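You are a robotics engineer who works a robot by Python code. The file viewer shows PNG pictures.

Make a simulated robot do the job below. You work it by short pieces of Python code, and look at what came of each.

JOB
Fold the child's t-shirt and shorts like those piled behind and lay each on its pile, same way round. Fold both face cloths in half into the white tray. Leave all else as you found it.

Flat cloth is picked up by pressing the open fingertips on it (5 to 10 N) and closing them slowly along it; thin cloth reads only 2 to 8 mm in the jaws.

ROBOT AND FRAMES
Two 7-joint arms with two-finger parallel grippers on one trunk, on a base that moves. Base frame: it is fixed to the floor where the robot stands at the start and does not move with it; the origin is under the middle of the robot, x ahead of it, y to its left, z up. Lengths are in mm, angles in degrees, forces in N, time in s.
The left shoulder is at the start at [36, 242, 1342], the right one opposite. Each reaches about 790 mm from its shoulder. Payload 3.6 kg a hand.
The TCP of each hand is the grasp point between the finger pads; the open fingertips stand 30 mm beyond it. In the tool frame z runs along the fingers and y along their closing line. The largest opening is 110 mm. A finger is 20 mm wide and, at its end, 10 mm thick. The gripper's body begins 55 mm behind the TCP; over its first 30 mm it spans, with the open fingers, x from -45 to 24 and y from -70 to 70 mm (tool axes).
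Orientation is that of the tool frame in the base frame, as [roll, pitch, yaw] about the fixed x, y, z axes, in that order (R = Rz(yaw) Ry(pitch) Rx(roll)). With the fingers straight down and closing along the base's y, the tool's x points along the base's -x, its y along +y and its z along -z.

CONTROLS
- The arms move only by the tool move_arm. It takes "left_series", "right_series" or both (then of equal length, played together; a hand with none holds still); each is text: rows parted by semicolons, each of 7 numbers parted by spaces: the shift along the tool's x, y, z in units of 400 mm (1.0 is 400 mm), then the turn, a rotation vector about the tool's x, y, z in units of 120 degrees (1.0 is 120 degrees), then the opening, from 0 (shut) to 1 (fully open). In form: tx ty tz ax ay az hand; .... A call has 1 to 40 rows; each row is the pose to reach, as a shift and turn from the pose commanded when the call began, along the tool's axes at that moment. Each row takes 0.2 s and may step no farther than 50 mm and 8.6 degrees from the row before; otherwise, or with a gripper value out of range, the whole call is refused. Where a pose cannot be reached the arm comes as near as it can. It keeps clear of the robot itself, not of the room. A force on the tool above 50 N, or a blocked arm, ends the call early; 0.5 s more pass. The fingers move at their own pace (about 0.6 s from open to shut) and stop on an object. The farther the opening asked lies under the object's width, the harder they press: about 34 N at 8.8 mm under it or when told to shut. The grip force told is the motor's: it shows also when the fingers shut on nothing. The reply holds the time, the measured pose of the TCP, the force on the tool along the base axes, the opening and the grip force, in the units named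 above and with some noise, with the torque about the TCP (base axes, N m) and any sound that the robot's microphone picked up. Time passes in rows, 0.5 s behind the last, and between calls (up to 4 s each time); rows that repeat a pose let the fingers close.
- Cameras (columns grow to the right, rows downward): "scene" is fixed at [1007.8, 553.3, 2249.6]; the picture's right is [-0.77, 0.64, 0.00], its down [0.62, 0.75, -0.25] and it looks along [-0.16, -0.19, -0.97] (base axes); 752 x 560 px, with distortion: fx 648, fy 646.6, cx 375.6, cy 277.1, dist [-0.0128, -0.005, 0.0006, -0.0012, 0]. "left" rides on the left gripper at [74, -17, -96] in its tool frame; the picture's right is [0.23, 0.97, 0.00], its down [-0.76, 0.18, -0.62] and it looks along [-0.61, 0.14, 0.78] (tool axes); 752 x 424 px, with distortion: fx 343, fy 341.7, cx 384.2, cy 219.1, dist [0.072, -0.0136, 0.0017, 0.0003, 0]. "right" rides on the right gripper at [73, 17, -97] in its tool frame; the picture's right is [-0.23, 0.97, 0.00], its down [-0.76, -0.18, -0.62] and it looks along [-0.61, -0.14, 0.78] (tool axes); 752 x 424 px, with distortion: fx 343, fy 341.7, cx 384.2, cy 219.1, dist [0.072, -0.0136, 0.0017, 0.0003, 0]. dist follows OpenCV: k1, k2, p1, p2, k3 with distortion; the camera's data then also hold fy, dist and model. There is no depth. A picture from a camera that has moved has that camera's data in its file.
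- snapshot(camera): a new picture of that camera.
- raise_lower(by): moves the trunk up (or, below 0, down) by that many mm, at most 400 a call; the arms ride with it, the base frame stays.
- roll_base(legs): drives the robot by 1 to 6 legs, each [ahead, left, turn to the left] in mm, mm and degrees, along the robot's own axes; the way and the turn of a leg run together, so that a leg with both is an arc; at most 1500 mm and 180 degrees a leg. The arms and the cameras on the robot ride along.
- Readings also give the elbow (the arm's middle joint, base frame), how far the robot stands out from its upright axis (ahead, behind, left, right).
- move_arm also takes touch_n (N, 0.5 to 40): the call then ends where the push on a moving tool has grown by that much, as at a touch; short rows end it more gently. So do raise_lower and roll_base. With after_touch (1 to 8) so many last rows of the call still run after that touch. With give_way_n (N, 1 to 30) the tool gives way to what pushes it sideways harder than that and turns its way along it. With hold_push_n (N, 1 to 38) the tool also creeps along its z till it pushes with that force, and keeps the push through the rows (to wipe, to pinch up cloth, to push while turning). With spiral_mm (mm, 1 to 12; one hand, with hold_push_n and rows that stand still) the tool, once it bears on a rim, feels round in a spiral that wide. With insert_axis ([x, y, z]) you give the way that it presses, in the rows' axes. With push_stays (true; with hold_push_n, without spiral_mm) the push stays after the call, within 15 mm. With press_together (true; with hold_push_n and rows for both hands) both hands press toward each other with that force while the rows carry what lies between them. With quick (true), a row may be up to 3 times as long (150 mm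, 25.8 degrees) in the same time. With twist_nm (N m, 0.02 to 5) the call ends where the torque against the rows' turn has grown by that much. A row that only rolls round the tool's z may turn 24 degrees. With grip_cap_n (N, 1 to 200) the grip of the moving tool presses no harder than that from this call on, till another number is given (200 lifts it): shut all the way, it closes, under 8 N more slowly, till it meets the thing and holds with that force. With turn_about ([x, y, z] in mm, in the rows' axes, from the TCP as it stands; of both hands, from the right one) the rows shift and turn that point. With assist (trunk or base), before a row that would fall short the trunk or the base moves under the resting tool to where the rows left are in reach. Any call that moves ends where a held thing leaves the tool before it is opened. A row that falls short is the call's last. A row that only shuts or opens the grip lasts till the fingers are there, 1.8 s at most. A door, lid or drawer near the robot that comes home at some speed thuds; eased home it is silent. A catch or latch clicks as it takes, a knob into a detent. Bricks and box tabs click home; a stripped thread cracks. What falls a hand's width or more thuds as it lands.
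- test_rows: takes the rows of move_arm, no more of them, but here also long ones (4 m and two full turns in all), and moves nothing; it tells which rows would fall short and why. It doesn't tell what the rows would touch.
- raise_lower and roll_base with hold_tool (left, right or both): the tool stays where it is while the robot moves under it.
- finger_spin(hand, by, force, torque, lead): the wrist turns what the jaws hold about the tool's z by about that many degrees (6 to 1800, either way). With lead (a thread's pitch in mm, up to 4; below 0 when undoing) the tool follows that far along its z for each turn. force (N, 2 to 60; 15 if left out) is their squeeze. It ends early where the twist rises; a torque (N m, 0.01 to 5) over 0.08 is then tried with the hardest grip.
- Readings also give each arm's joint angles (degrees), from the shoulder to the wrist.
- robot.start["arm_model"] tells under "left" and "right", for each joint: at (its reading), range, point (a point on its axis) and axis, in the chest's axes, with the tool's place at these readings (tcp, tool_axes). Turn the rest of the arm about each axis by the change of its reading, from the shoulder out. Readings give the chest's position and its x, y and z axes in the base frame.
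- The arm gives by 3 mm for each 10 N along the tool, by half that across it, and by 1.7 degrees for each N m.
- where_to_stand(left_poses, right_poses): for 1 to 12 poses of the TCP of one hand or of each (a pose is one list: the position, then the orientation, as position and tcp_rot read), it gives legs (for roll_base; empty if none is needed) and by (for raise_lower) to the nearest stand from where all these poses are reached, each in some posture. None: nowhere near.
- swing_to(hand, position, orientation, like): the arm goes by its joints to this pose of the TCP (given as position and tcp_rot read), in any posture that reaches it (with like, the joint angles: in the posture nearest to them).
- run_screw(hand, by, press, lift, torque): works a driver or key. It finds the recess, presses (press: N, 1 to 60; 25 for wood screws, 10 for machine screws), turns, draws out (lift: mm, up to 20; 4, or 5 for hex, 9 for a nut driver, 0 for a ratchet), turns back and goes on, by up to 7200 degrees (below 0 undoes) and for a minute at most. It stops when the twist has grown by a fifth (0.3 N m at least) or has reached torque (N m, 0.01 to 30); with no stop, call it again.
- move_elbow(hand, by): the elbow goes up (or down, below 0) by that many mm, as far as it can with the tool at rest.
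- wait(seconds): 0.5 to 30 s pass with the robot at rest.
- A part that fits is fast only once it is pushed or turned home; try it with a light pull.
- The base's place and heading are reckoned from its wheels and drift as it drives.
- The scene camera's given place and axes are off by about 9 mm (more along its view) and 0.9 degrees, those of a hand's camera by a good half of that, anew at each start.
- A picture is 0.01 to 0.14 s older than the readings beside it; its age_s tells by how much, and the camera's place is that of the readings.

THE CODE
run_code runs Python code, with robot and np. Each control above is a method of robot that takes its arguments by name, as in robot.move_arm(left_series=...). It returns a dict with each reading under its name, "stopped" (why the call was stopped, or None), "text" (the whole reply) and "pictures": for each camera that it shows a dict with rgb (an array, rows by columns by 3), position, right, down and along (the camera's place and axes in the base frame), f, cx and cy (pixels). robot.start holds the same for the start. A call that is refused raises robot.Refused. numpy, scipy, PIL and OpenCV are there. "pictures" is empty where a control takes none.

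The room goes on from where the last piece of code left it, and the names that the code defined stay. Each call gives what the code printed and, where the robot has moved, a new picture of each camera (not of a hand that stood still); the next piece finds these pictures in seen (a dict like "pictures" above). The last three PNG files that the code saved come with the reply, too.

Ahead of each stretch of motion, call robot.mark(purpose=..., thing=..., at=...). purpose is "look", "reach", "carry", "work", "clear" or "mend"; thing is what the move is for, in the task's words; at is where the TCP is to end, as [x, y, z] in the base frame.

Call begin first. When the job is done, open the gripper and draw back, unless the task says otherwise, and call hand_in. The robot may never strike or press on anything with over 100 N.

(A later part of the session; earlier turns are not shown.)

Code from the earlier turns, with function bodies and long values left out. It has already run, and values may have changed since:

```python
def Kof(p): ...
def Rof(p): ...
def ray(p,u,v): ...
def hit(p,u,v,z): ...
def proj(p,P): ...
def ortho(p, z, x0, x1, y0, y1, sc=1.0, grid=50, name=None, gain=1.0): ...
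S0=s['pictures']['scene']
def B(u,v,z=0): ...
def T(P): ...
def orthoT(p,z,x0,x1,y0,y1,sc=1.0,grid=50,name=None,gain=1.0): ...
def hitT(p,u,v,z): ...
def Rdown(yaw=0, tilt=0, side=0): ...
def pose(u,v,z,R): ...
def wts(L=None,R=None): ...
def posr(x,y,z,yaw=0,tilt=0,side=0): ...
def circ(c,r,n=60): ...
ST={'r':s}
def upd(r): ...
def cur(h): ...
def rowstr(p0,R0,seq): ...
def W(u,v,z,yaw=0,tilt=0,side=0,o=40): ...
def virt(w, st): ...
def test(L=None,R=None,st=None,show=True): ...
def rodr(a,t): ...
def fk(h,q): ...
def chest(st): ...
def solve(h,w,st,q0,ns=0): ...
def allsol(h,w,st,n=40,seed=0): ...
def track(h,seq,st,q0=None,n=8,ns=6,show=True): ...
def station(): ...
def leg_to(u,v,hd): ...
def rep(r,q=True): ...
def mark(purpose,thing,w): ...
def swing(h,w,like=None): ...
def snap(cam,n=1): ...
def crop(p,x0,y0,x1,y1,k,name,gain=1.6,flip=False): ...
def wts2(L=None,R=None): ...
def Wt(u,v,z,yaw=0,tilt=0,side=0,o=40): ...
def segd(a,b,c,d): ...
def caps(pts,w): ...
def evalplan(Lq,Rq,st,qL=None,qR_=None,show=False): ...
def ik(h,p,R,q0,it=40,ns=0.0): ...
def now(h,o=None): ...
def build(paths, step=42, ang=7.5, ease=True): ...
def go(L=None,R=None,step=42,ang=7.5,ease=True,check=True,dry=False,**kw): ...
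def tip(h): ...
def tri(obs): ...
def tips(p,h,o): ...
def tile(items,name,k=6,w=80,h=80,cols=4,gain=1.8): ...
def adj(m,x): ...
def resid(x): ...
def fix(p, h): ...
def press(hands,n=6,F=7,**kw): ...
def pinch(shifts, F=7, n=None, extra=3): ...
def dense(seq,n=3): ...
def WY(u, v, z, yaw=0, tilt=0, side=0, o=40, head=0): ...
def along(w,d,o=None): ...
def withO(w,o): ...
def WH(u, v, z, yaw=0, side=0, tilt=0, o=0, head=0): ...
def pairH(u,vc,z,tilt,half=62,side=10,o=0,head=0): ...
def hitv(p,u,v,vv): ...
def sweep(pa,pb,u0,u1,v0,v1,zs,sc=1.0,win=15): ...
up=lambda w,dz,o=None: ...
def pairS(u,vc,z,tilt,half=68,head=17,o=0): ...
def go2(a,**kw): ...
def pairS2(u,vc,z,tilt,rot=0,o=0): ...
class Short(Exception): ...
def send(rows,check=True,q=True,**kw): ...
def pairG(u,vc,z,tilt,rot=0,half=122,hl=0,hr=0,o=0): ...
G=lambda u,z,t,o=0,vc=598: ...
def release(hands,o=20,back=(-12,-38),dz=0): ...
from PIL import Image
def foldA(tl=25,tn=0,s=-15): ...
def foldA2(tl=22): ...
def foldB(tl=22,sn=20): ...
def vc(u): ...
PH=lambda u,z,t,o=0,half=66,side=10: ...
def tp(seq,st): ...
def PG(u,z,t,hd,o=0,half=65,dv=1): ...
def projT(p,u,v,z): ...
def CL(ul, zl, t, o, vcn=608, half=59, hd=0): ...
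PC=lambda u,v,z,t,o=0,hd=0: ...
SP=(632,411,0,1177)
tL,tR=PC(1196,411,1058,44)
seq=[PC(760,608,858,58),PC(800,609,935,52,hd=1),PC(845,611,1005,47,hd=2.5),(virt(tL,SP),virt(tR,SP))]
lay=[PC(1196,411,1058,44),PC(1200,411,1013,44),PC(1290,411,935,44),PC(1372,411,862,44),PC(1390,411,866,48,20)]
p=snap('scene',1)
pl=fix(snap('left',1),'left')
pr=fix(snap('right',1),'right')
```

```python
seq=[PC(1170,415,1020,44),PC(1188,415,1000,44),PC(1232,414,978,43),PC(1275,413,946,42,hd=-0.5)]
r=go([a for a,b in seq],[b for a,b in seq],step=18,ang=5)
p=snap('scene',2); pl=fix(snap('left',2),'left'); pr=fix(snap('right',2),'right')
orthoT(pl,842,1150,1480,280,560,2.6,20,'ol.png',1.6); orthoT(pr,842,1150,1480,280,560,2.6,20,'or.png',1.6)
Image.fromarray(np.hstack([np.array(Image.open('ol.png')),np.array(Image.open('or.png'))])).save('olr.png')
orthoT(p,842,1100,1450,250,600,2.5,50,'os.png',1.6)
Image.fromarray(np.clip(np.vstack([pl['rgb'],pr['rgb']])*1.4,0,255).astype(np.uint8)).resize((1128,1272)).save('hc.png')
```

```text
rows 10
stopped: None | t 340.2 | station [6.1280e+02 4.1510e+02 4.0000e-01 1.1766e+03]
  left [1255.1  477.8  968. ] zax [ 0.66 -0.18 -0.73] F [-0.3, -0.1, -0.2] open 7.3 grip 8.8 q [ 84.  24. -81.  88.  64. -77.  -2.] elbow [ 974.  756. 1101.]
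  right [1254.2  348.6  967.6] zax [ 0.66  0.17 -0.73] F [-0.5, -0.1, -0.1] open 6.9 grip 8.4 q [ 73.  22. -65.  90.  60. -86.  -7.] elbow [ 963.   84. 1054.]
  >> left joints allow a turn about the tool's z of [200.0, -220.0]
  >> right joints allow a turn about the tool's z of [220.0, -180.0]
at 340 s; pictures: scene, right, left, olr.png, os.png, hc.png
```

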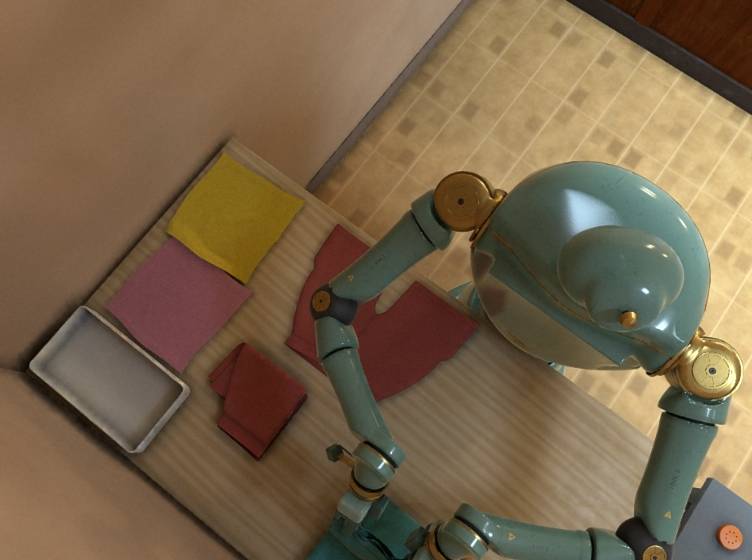

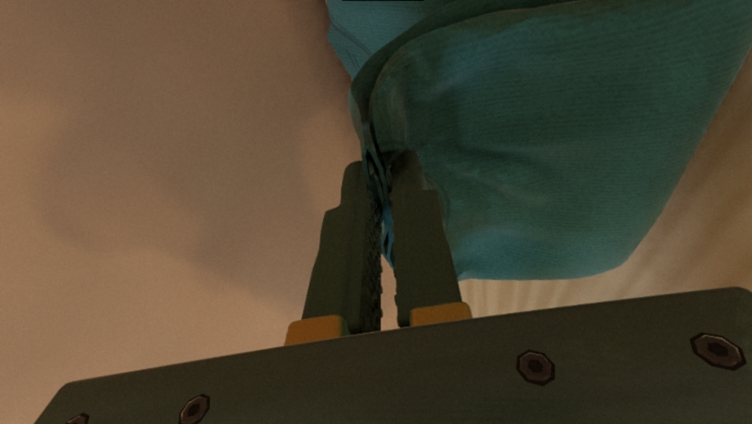

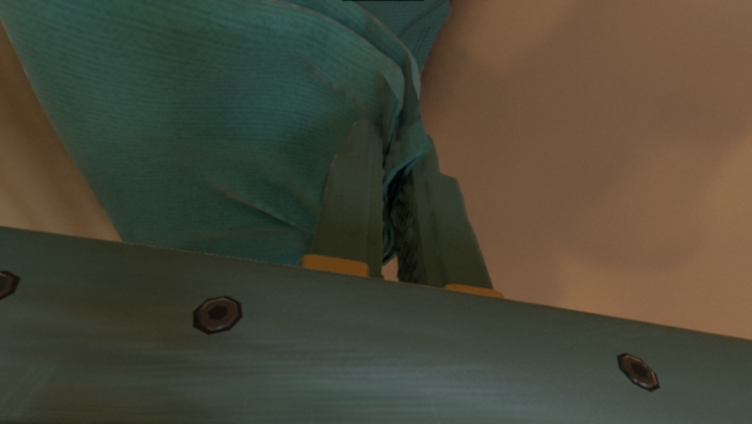

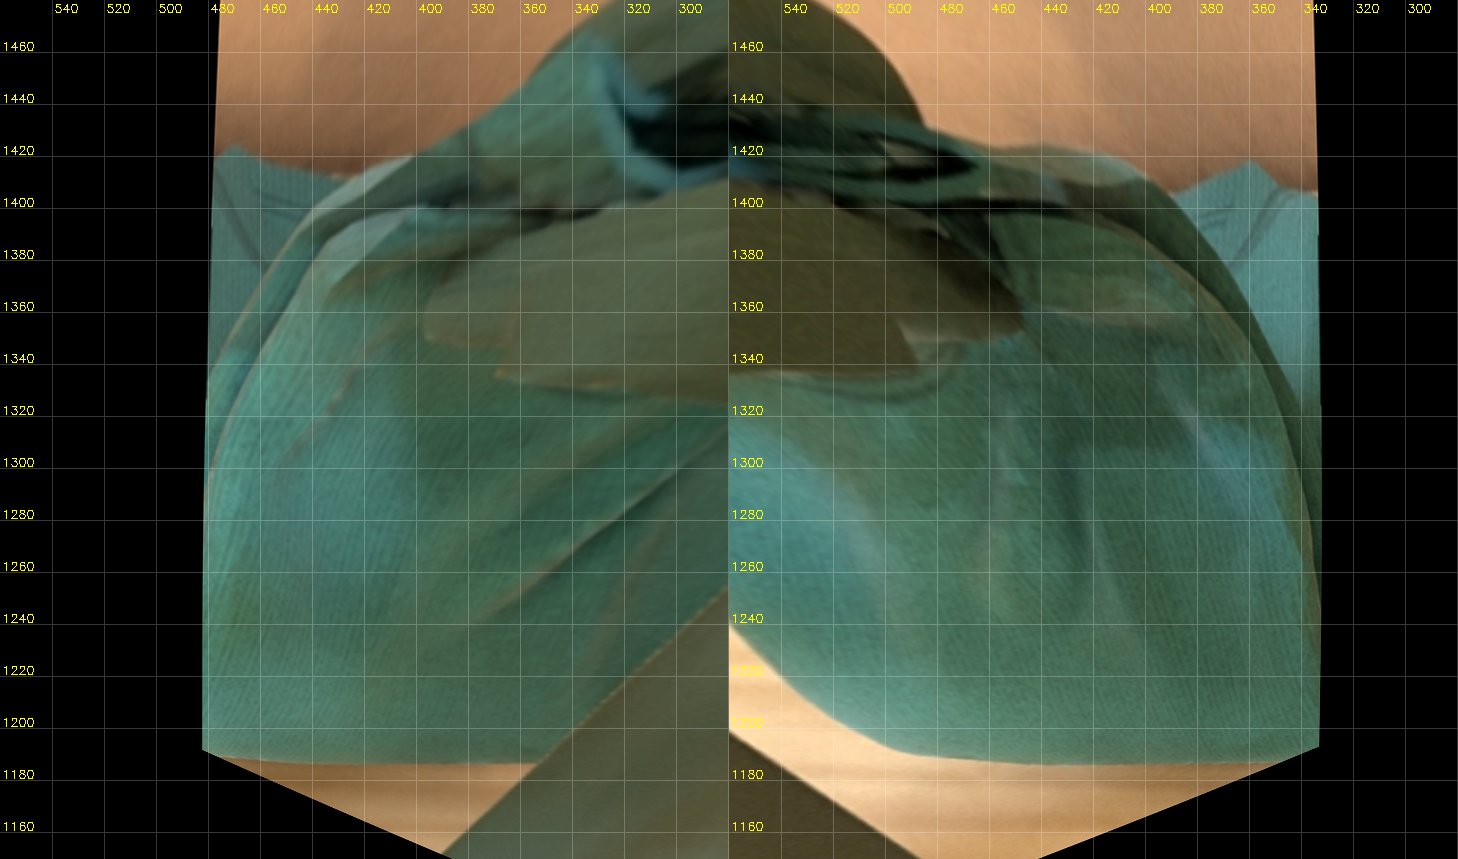

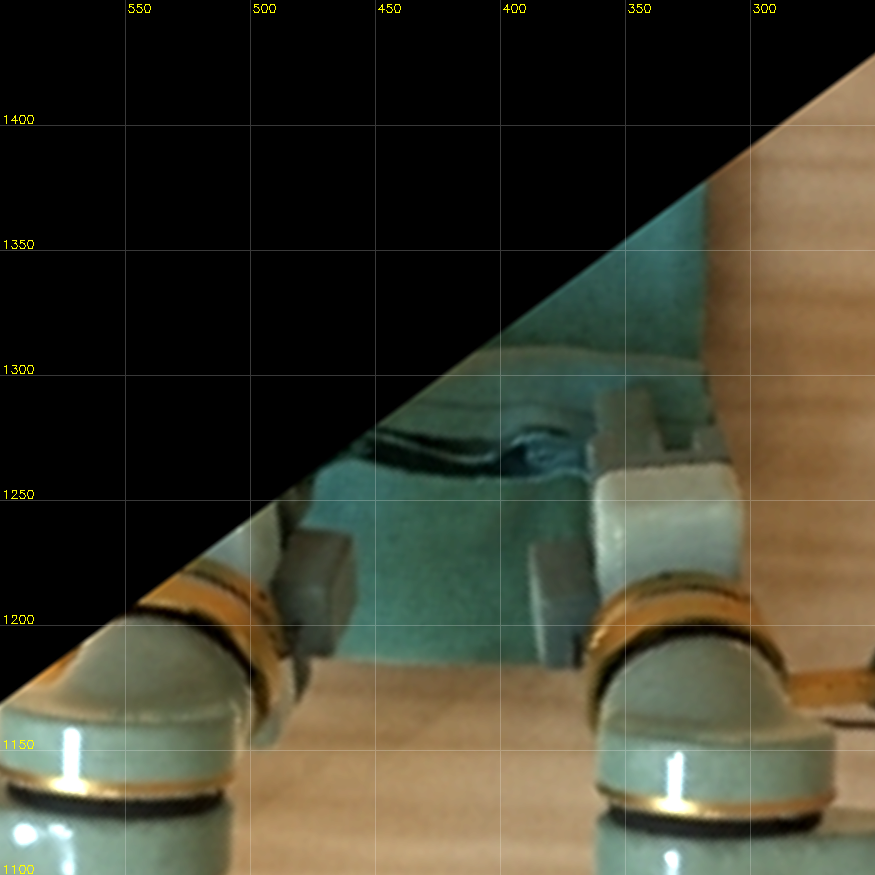

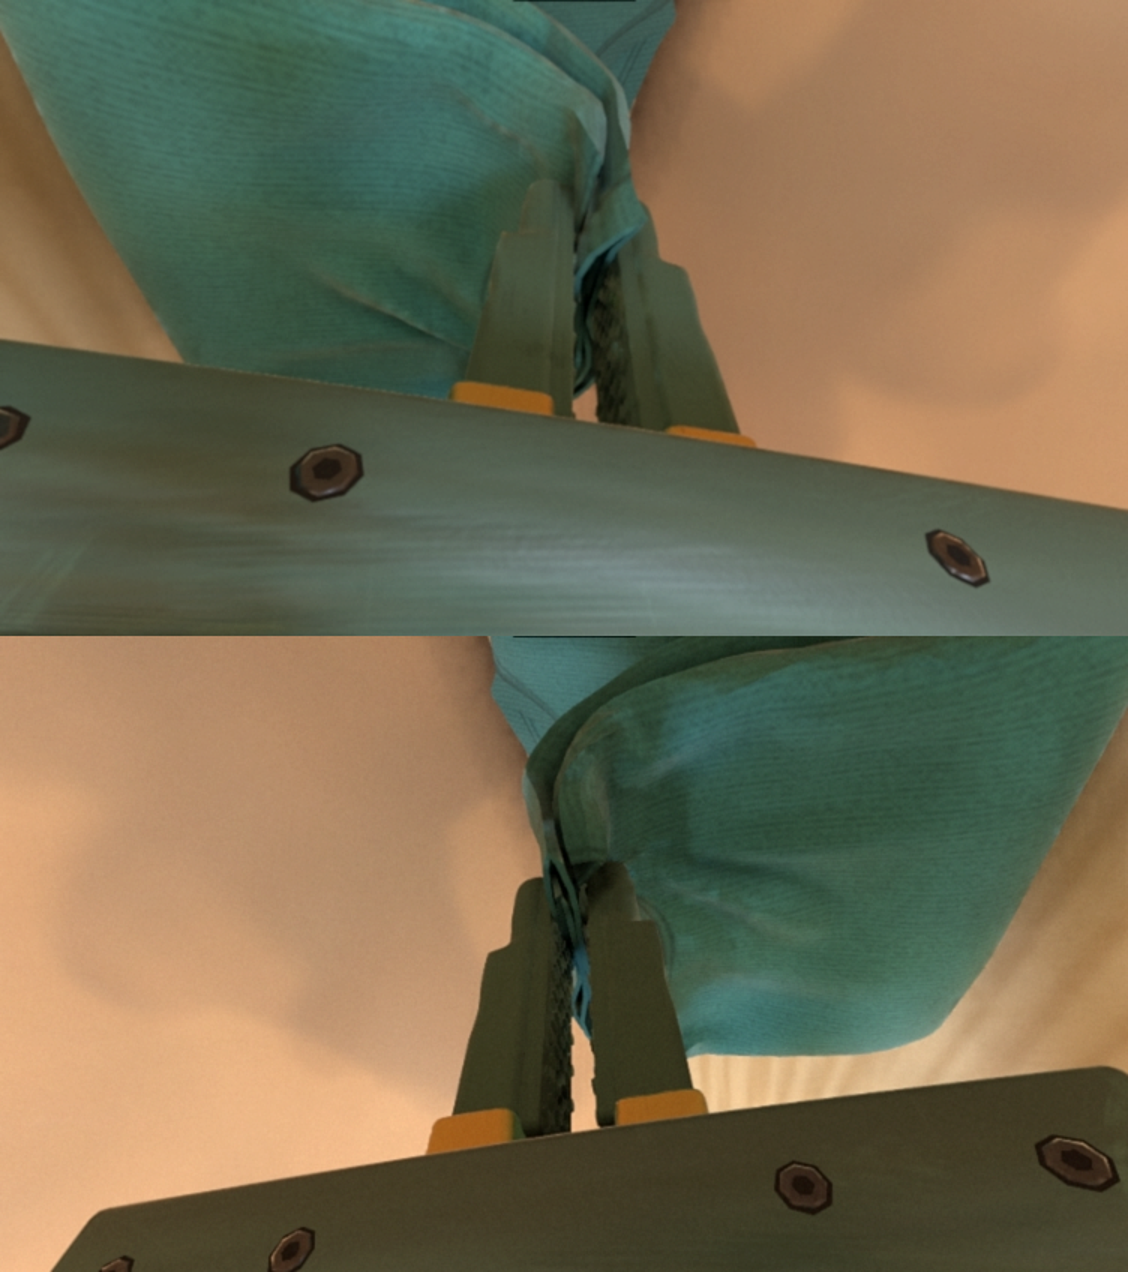

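```python
seq=[PC(1292,413,956,42,hd=-0.5),PC(1316,412.5,958,42,hd=-1)]
r=go([a for a,b in seq],[b for a,b in seq],step=12,ang=5)
p=snap('scene',2); pl=fix(snap('left',2),'left'); pr=fix(snap('right',2),'right')
orthoT(p,842,1100,1450,250,600,2.5,50,'os.png',1.6)
Image.fromarray(np.clip(np.vstack([pl['rgb'],pr['rgb']])*1.4,0,255).astype(np.uint8)).resize((1128,1272)).save('hc.png')
```

```text
rows 4
stopped: None | t 341.6 | station [6.1280e+02 4.1510e+02 4.0000e-01 1.1766e+03]
  left [1297.9  476.3  980.2] zax [ 0.66 -0.19 -0.73] F [-0.4, -0.1, -0.9] open 7.3 grip 9.3 q [ 86.  19. -79.  75.  67. -72. -13.] elbow [ 984.  731. 1110.]
  right [1295.5  349.3  980.9] zax [ 0.66  0.16 -0.73] F [-0.5, -0.2, 0.0] open 6.9 grip 8.5 q [ 77.  17. -64.  77.  61. -82. -14.] elbow [ 977.  109. 1071.]
  >> left joints allow a turn about the tool's z of [170.0, -230.0]
  >> right joints allow a turn about the tool's z of [230.0, -170.0]
at 342 s; pictures: scene, right, left, os.png, hc.png
```

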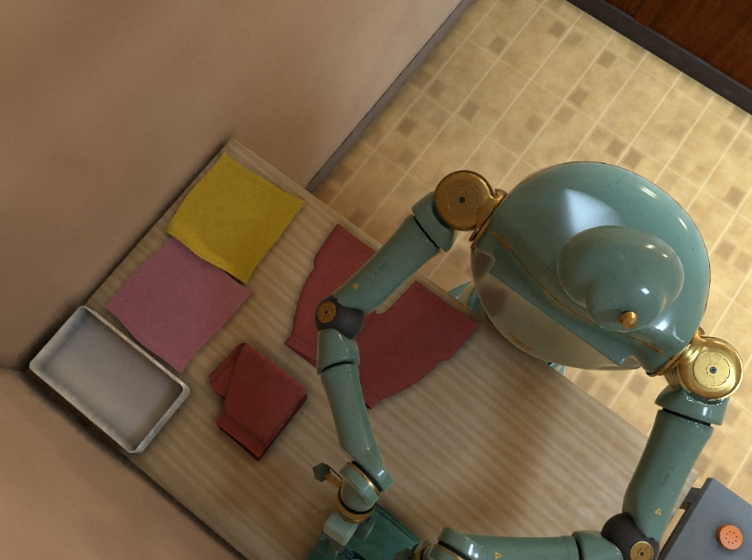

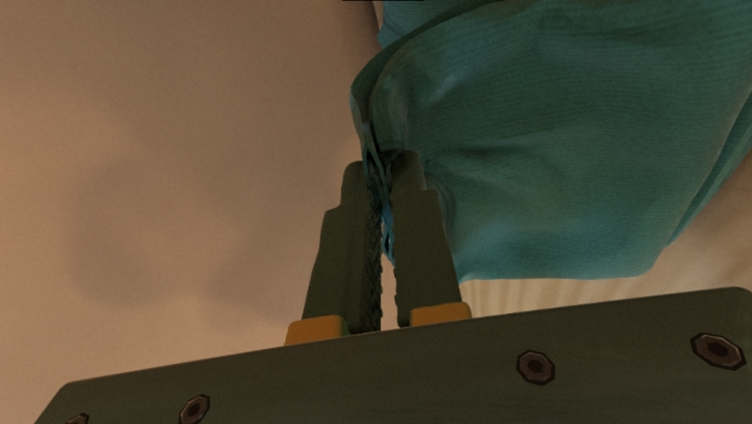

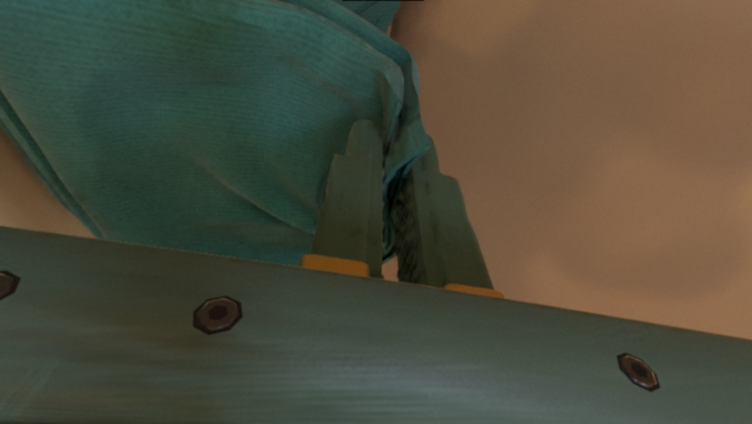

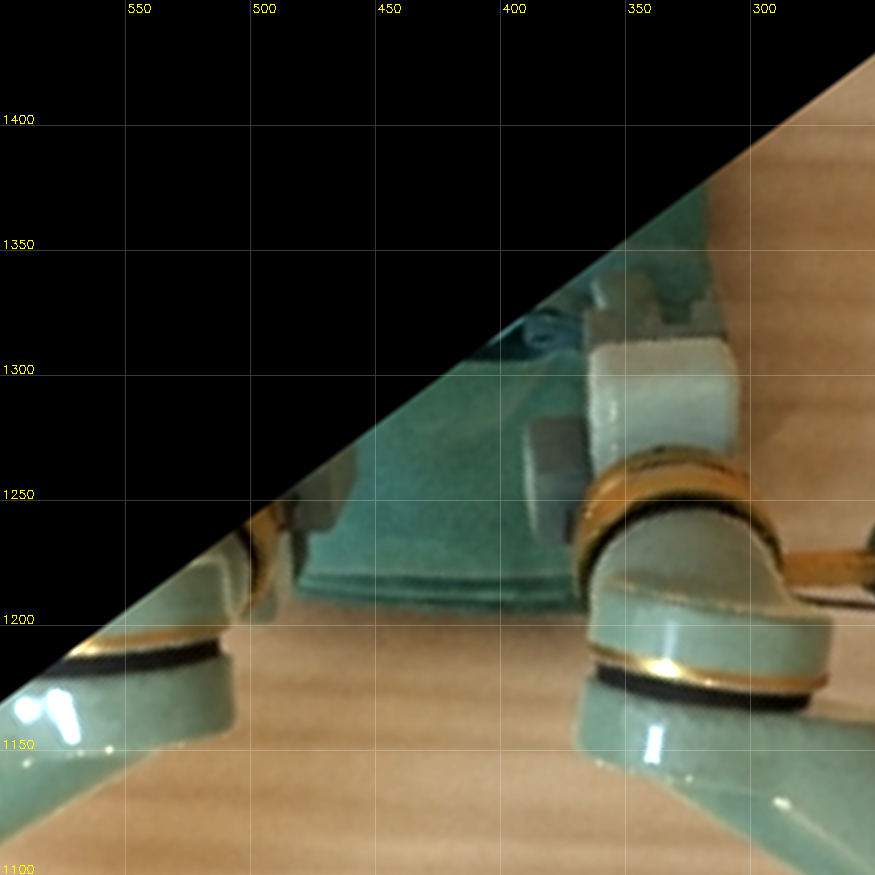

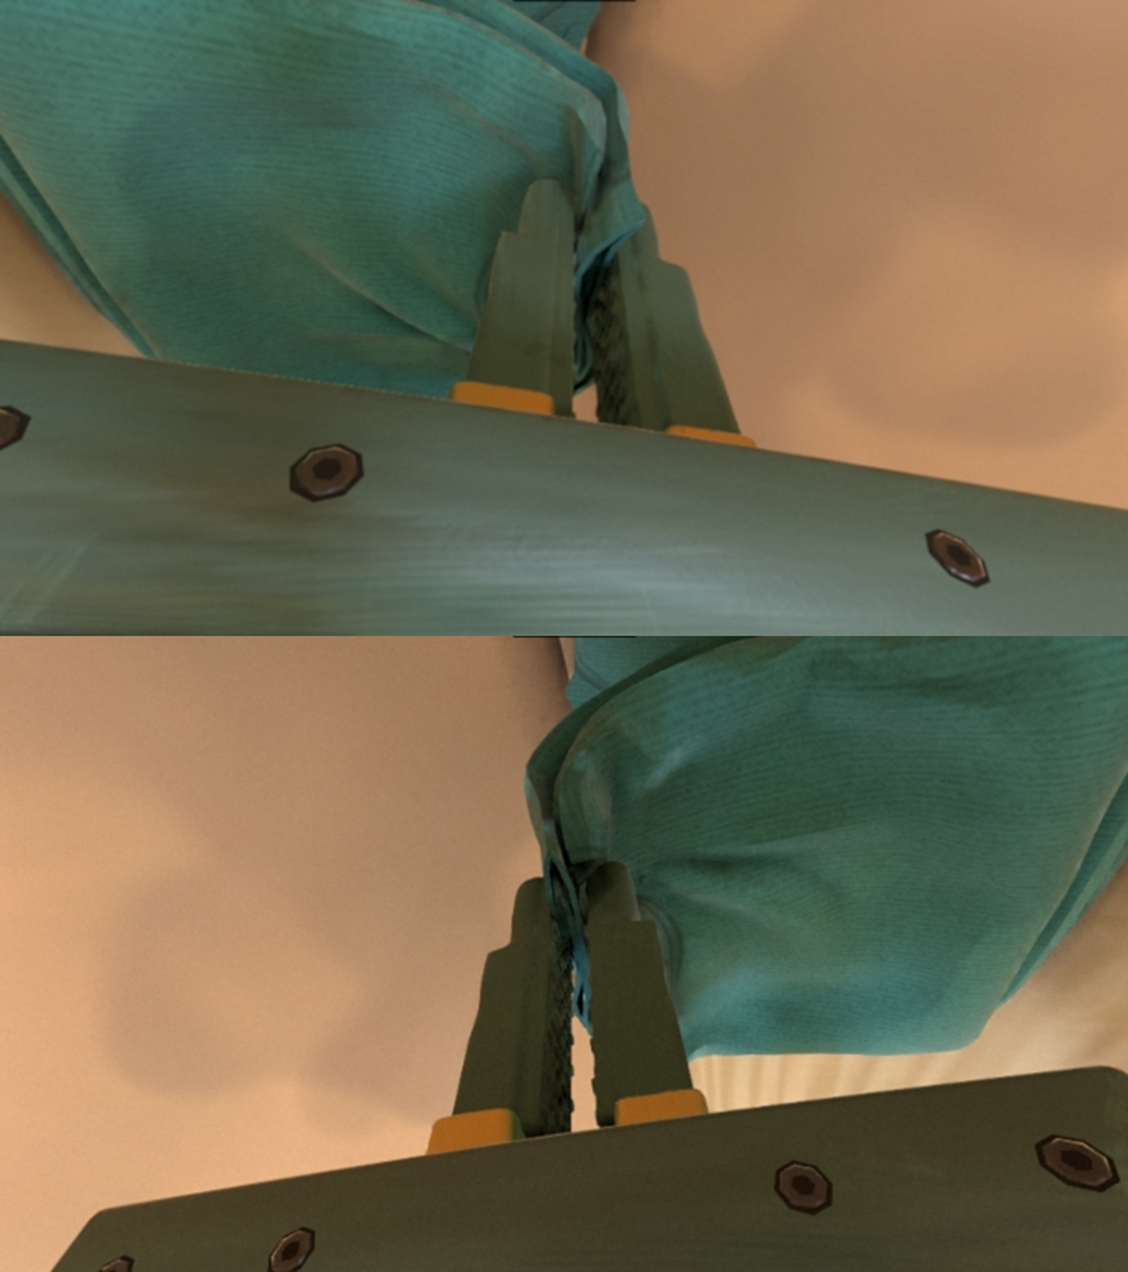

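```python
seq=[PC(1334,412,922,42,hd=-1),PC(1350,411.5,892,42,hd=-1),PC(1358,411.5,877,42,hd=-1)]
r=go([a for a,b in seq],[b for a,b in seq],step=16,ang=5)
p=snap('scene',2); pl=fix(snap('left',2),'left'); pr=fix(snap('right',2),'right')
orthoT(p,842,1100,1450,250,600,2.5,50,'os.png',1.6)
Image.fromarray(np.clip(np.vstack([pl['rgb'],pr['rgb']])*1.6,0,255).astype(np.uint8)).resize((1128,1272)).save('hc.png')
```

```text
rows 6
stopped: None | t 343.7 | station [6.1280e+02 4.1510e+02 4.0000e-01 1.1766e+03]
  left [1338.7  476.8  899.1] zax [ 0.65 -0.18 -0.73] F [0.4, 0.0, 0.1] open 7.3 grip 8.6 q [ 80.  10. -80.  53.  61. -55. -27.] elbow [ 984.  682. 1078.]
  right [1336.   347.2  898.8] zax [ 0.66  0.16 -0.73] F [-0.2, -0.2, 0.8] open 6.9 grip 8.7 q [ 74.  10. -67.  56.  53. -62. -27.] elbow [ 975.  148. 1052.]
  >> left joints allow a turn about the tool's z of [150.0, -240.0]
  >> right joints allow a turn about the tool's z of [240.0, -160.0]
at 344 s; pictures: scene, right, left, os.png, hc.png
```

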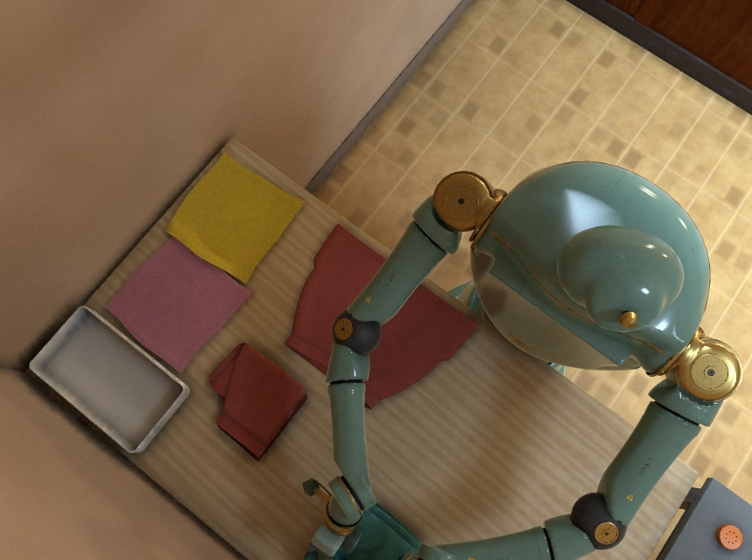

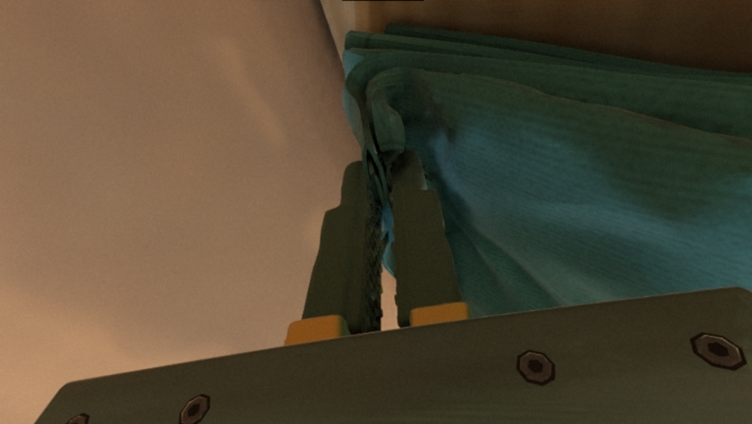

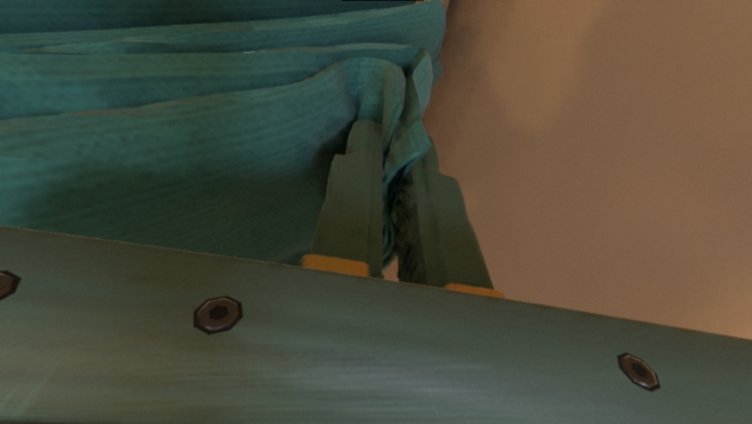

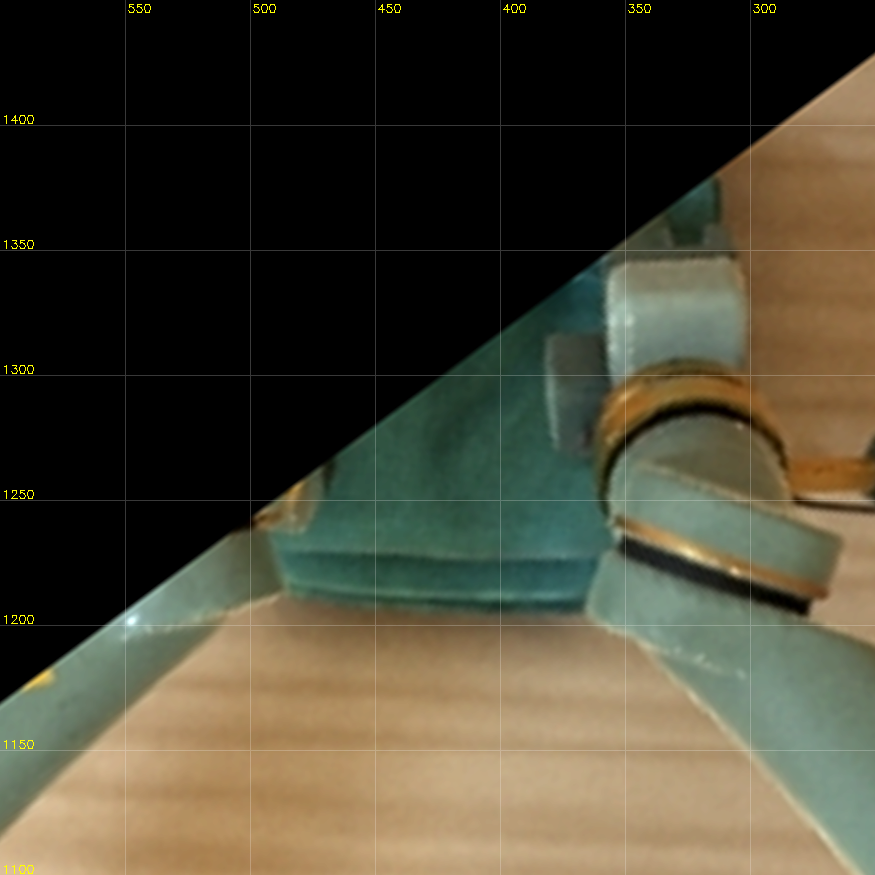

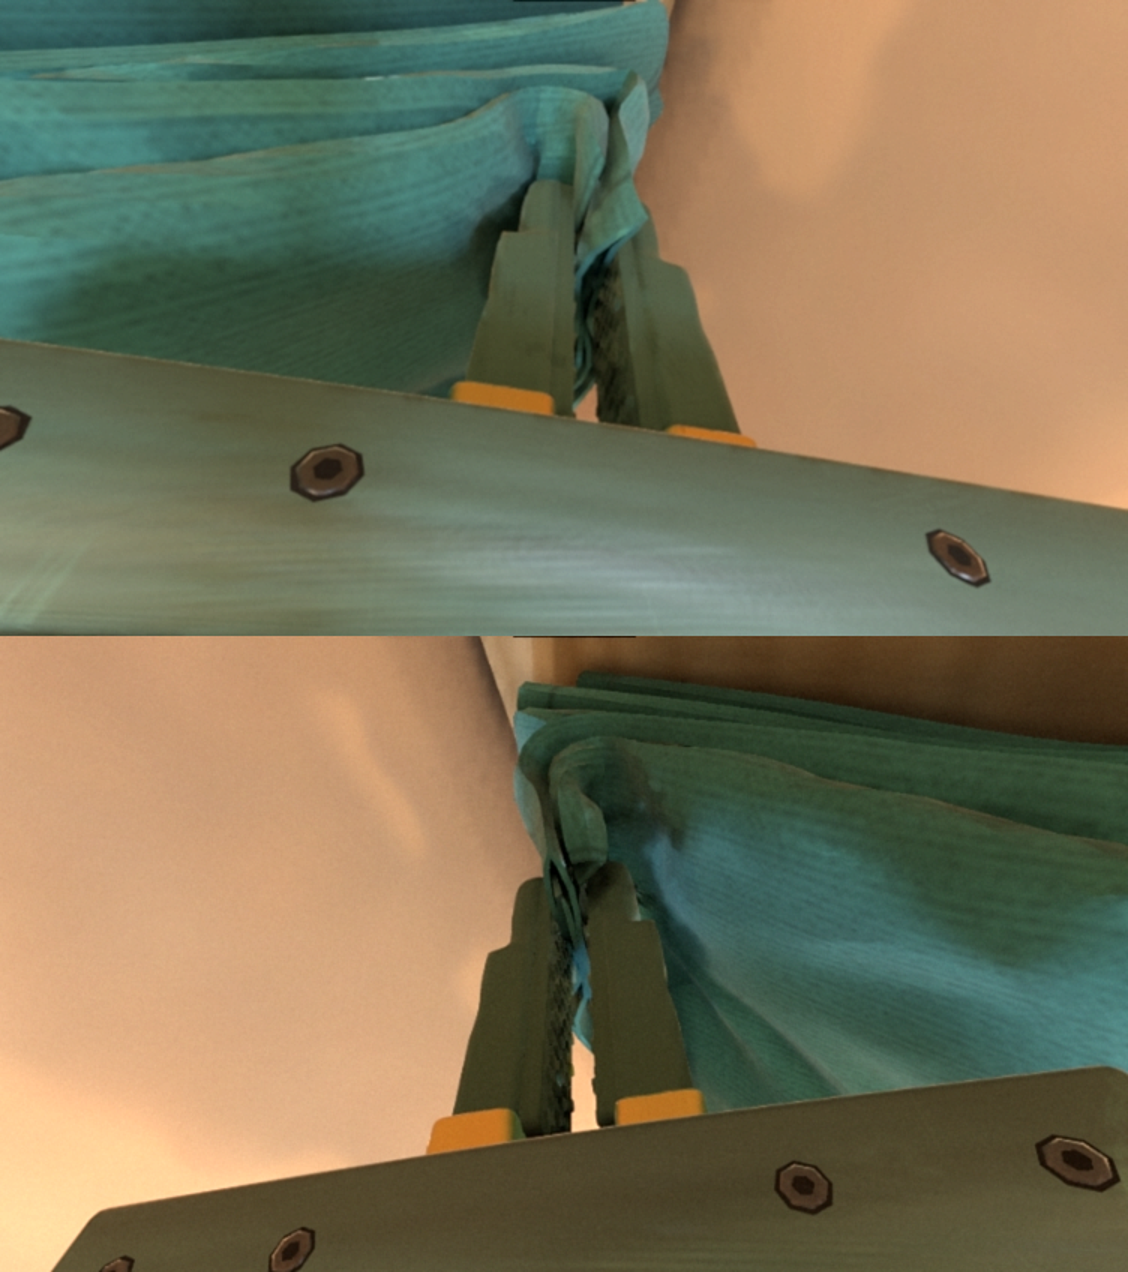

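```python
C2=lambda ul,zl,t,o: CL(ul,zl,t,o,411.5,59,-1)
seq=[C2(1356,875,42,17),C2(1356,876,42,30),C2(1359,885,43,36),C2(1363,898,44,38),C2(1365,914,45,38),C2(1356,936,45,38),C2(1335,960,44,38)]
mark('clear','t-shirt',seq[-1][0])
r=send({'left':[a for a,b in seq],'right':[b for a,b in seq]})
p=snap('scene',2); pl=fix(snap('left',2),'left'); pr=fix(snap('right',2),'right')
orthoT(p,842,1100,1450,250,600,2.5,50,'os.png',1.6)
Image.fromarray(np.clip(np.vstack([pl['rgb'],pr['rgb']])*1.6,0,255).astype(np.uint8)).resize((1128,1272)).save('hc.png')
```

```text
stopped: None | t 345.8 | station [6.1280e+02 4.1510e+02 4.0000e-01 1.1765e+03]
  left [1329.9  476.3  994.7] zax [ 0.68 -0.18 -0.71] F [0.2, 0.6, -0.5] open 36.3 grip 0.0 q [ 88.  15. -79.  66.  67. -66. -19.] elbow [ 990.  712. 1121.]
  right [1327.3  347.3  993.8] zax [ 0.69  0.17 -0.71] F [0.4, -0.4, 0.2] open 36.3 grip 0.2 q [ 79.  14. -63.  68.  59. -76. -22.] elbow [ 983.  125. 1081.]
  >> left joints allow a turn about the tool's z of [160.0, -230.0]
  >> right joints allow a turn about the tool's z of [230.0, -160.0]
at 346 s; pictures: scene, right, left, os.png, hc.png
```

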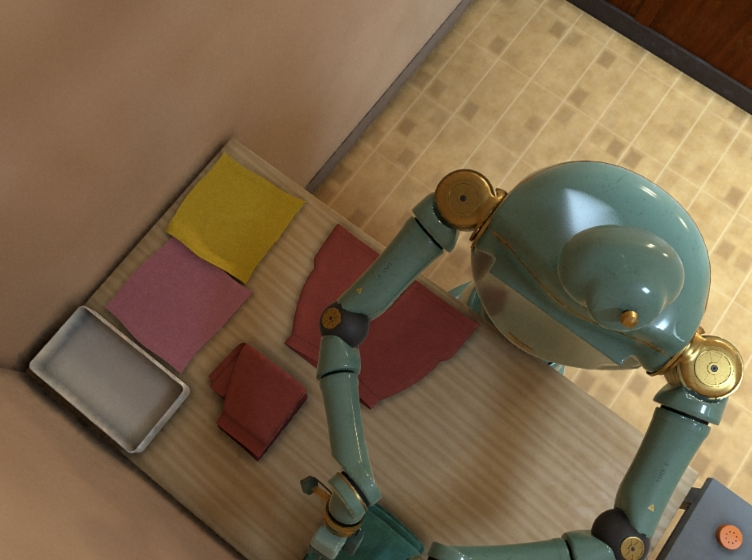

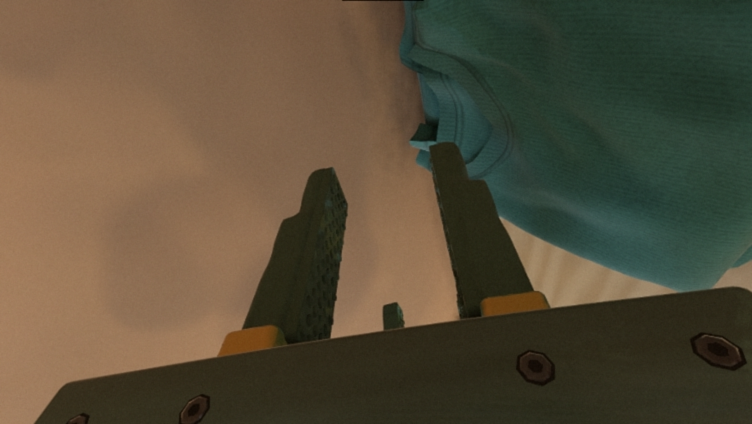

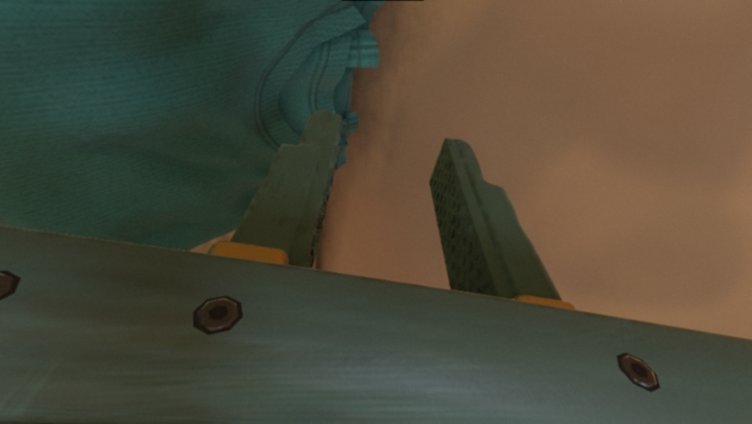

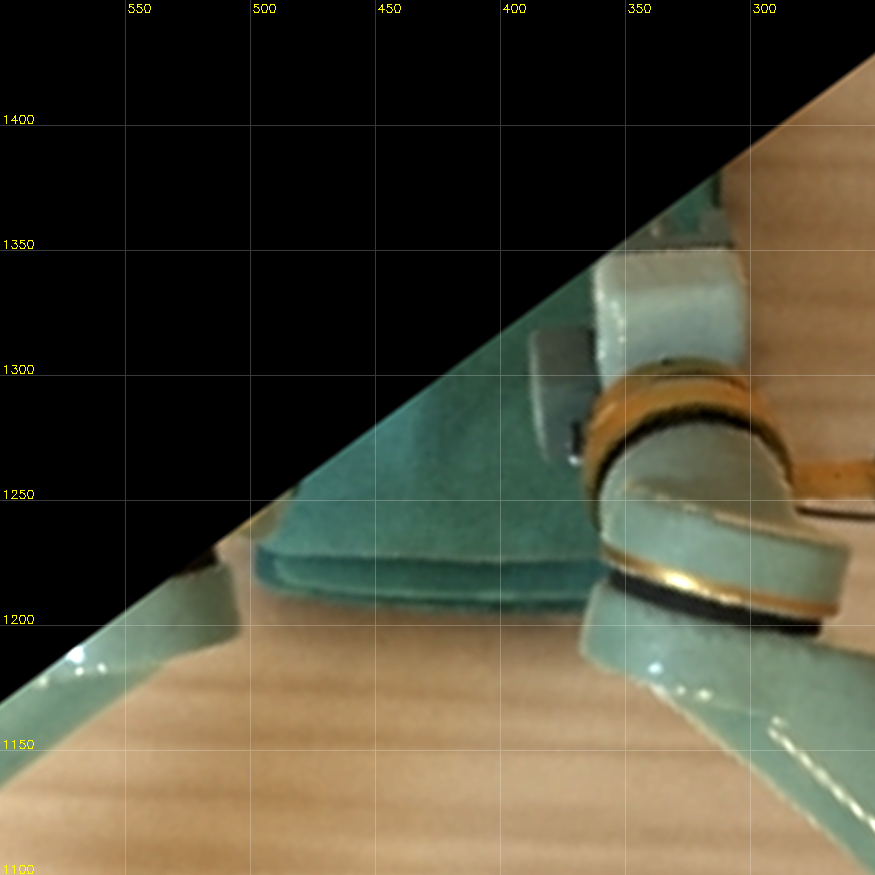

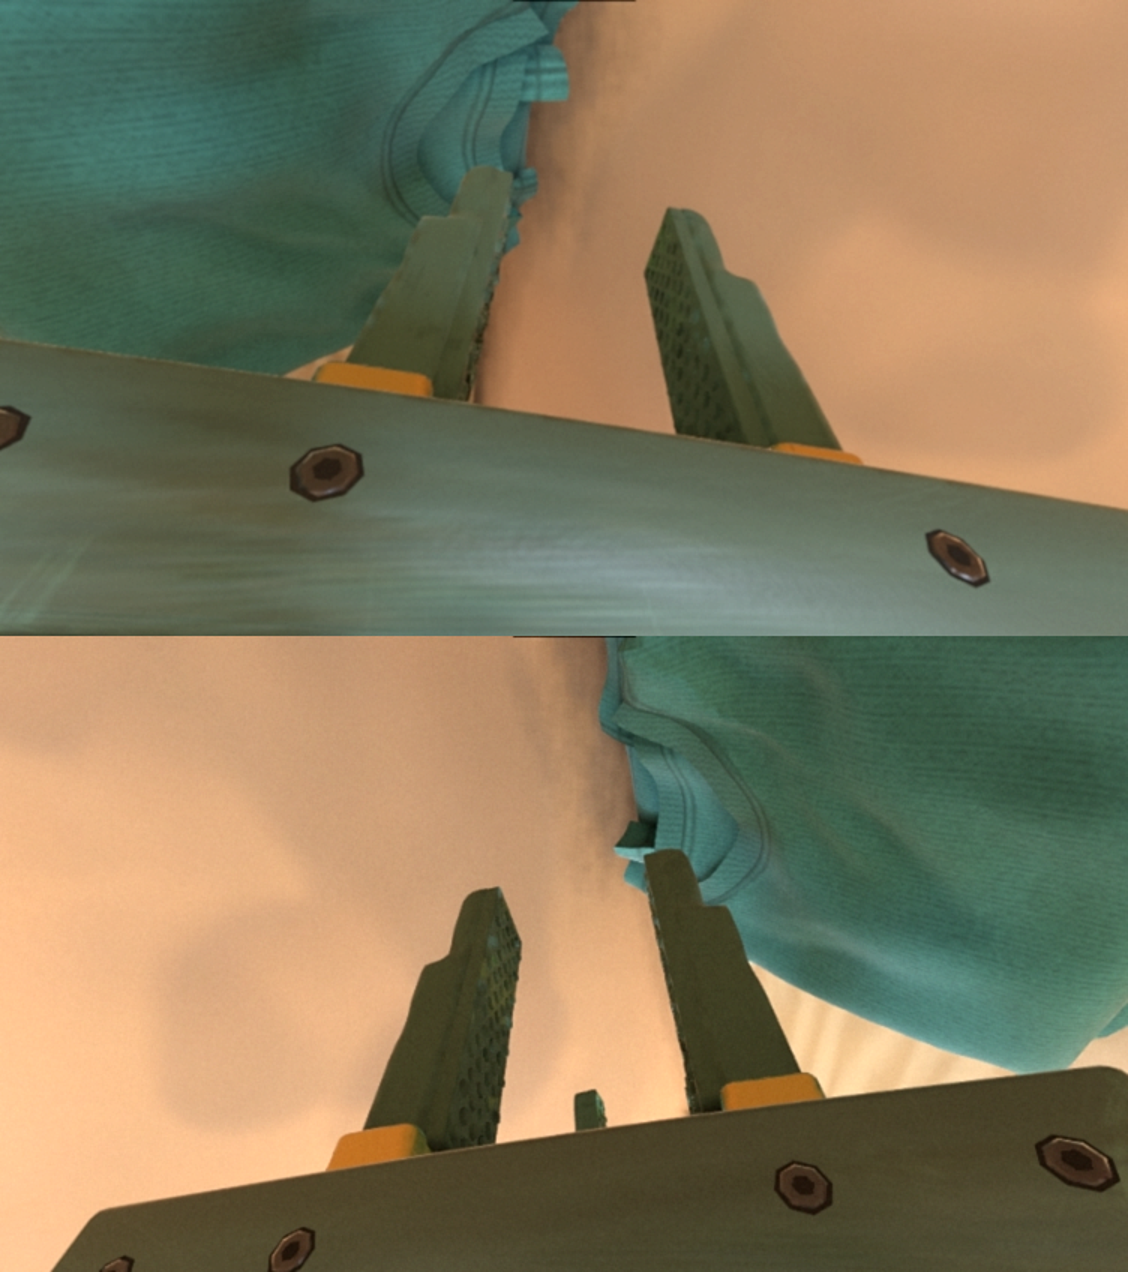

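```python
print('neckline bottom',tri([(pl,256,100),(pr,511,135)]))
orthoT(pl,858,1200,1480,290,530,3,20,'ol.png',1.8); orthoT(pr,858,1200,1480,290,530,3,20,'or.png',1.8)
Image.fromarray(np.hstack([np.array(Image.open('ol.png')),np.array(Image.open('or.png'))])).save('olr.png')
orthoT(S0,803,740,1080,-100,350,3,20,'sh.png',1.7)
orthoT(S0,826,1080,1320,-120,150,4.5,20,'shp.png',1.9)
```

```text
neckline bottom (array([1358.3,  419.4,  853.2]), [1.5, 1.5])
at 346 s; pictures: olr.png, sh.png, shp.png
```

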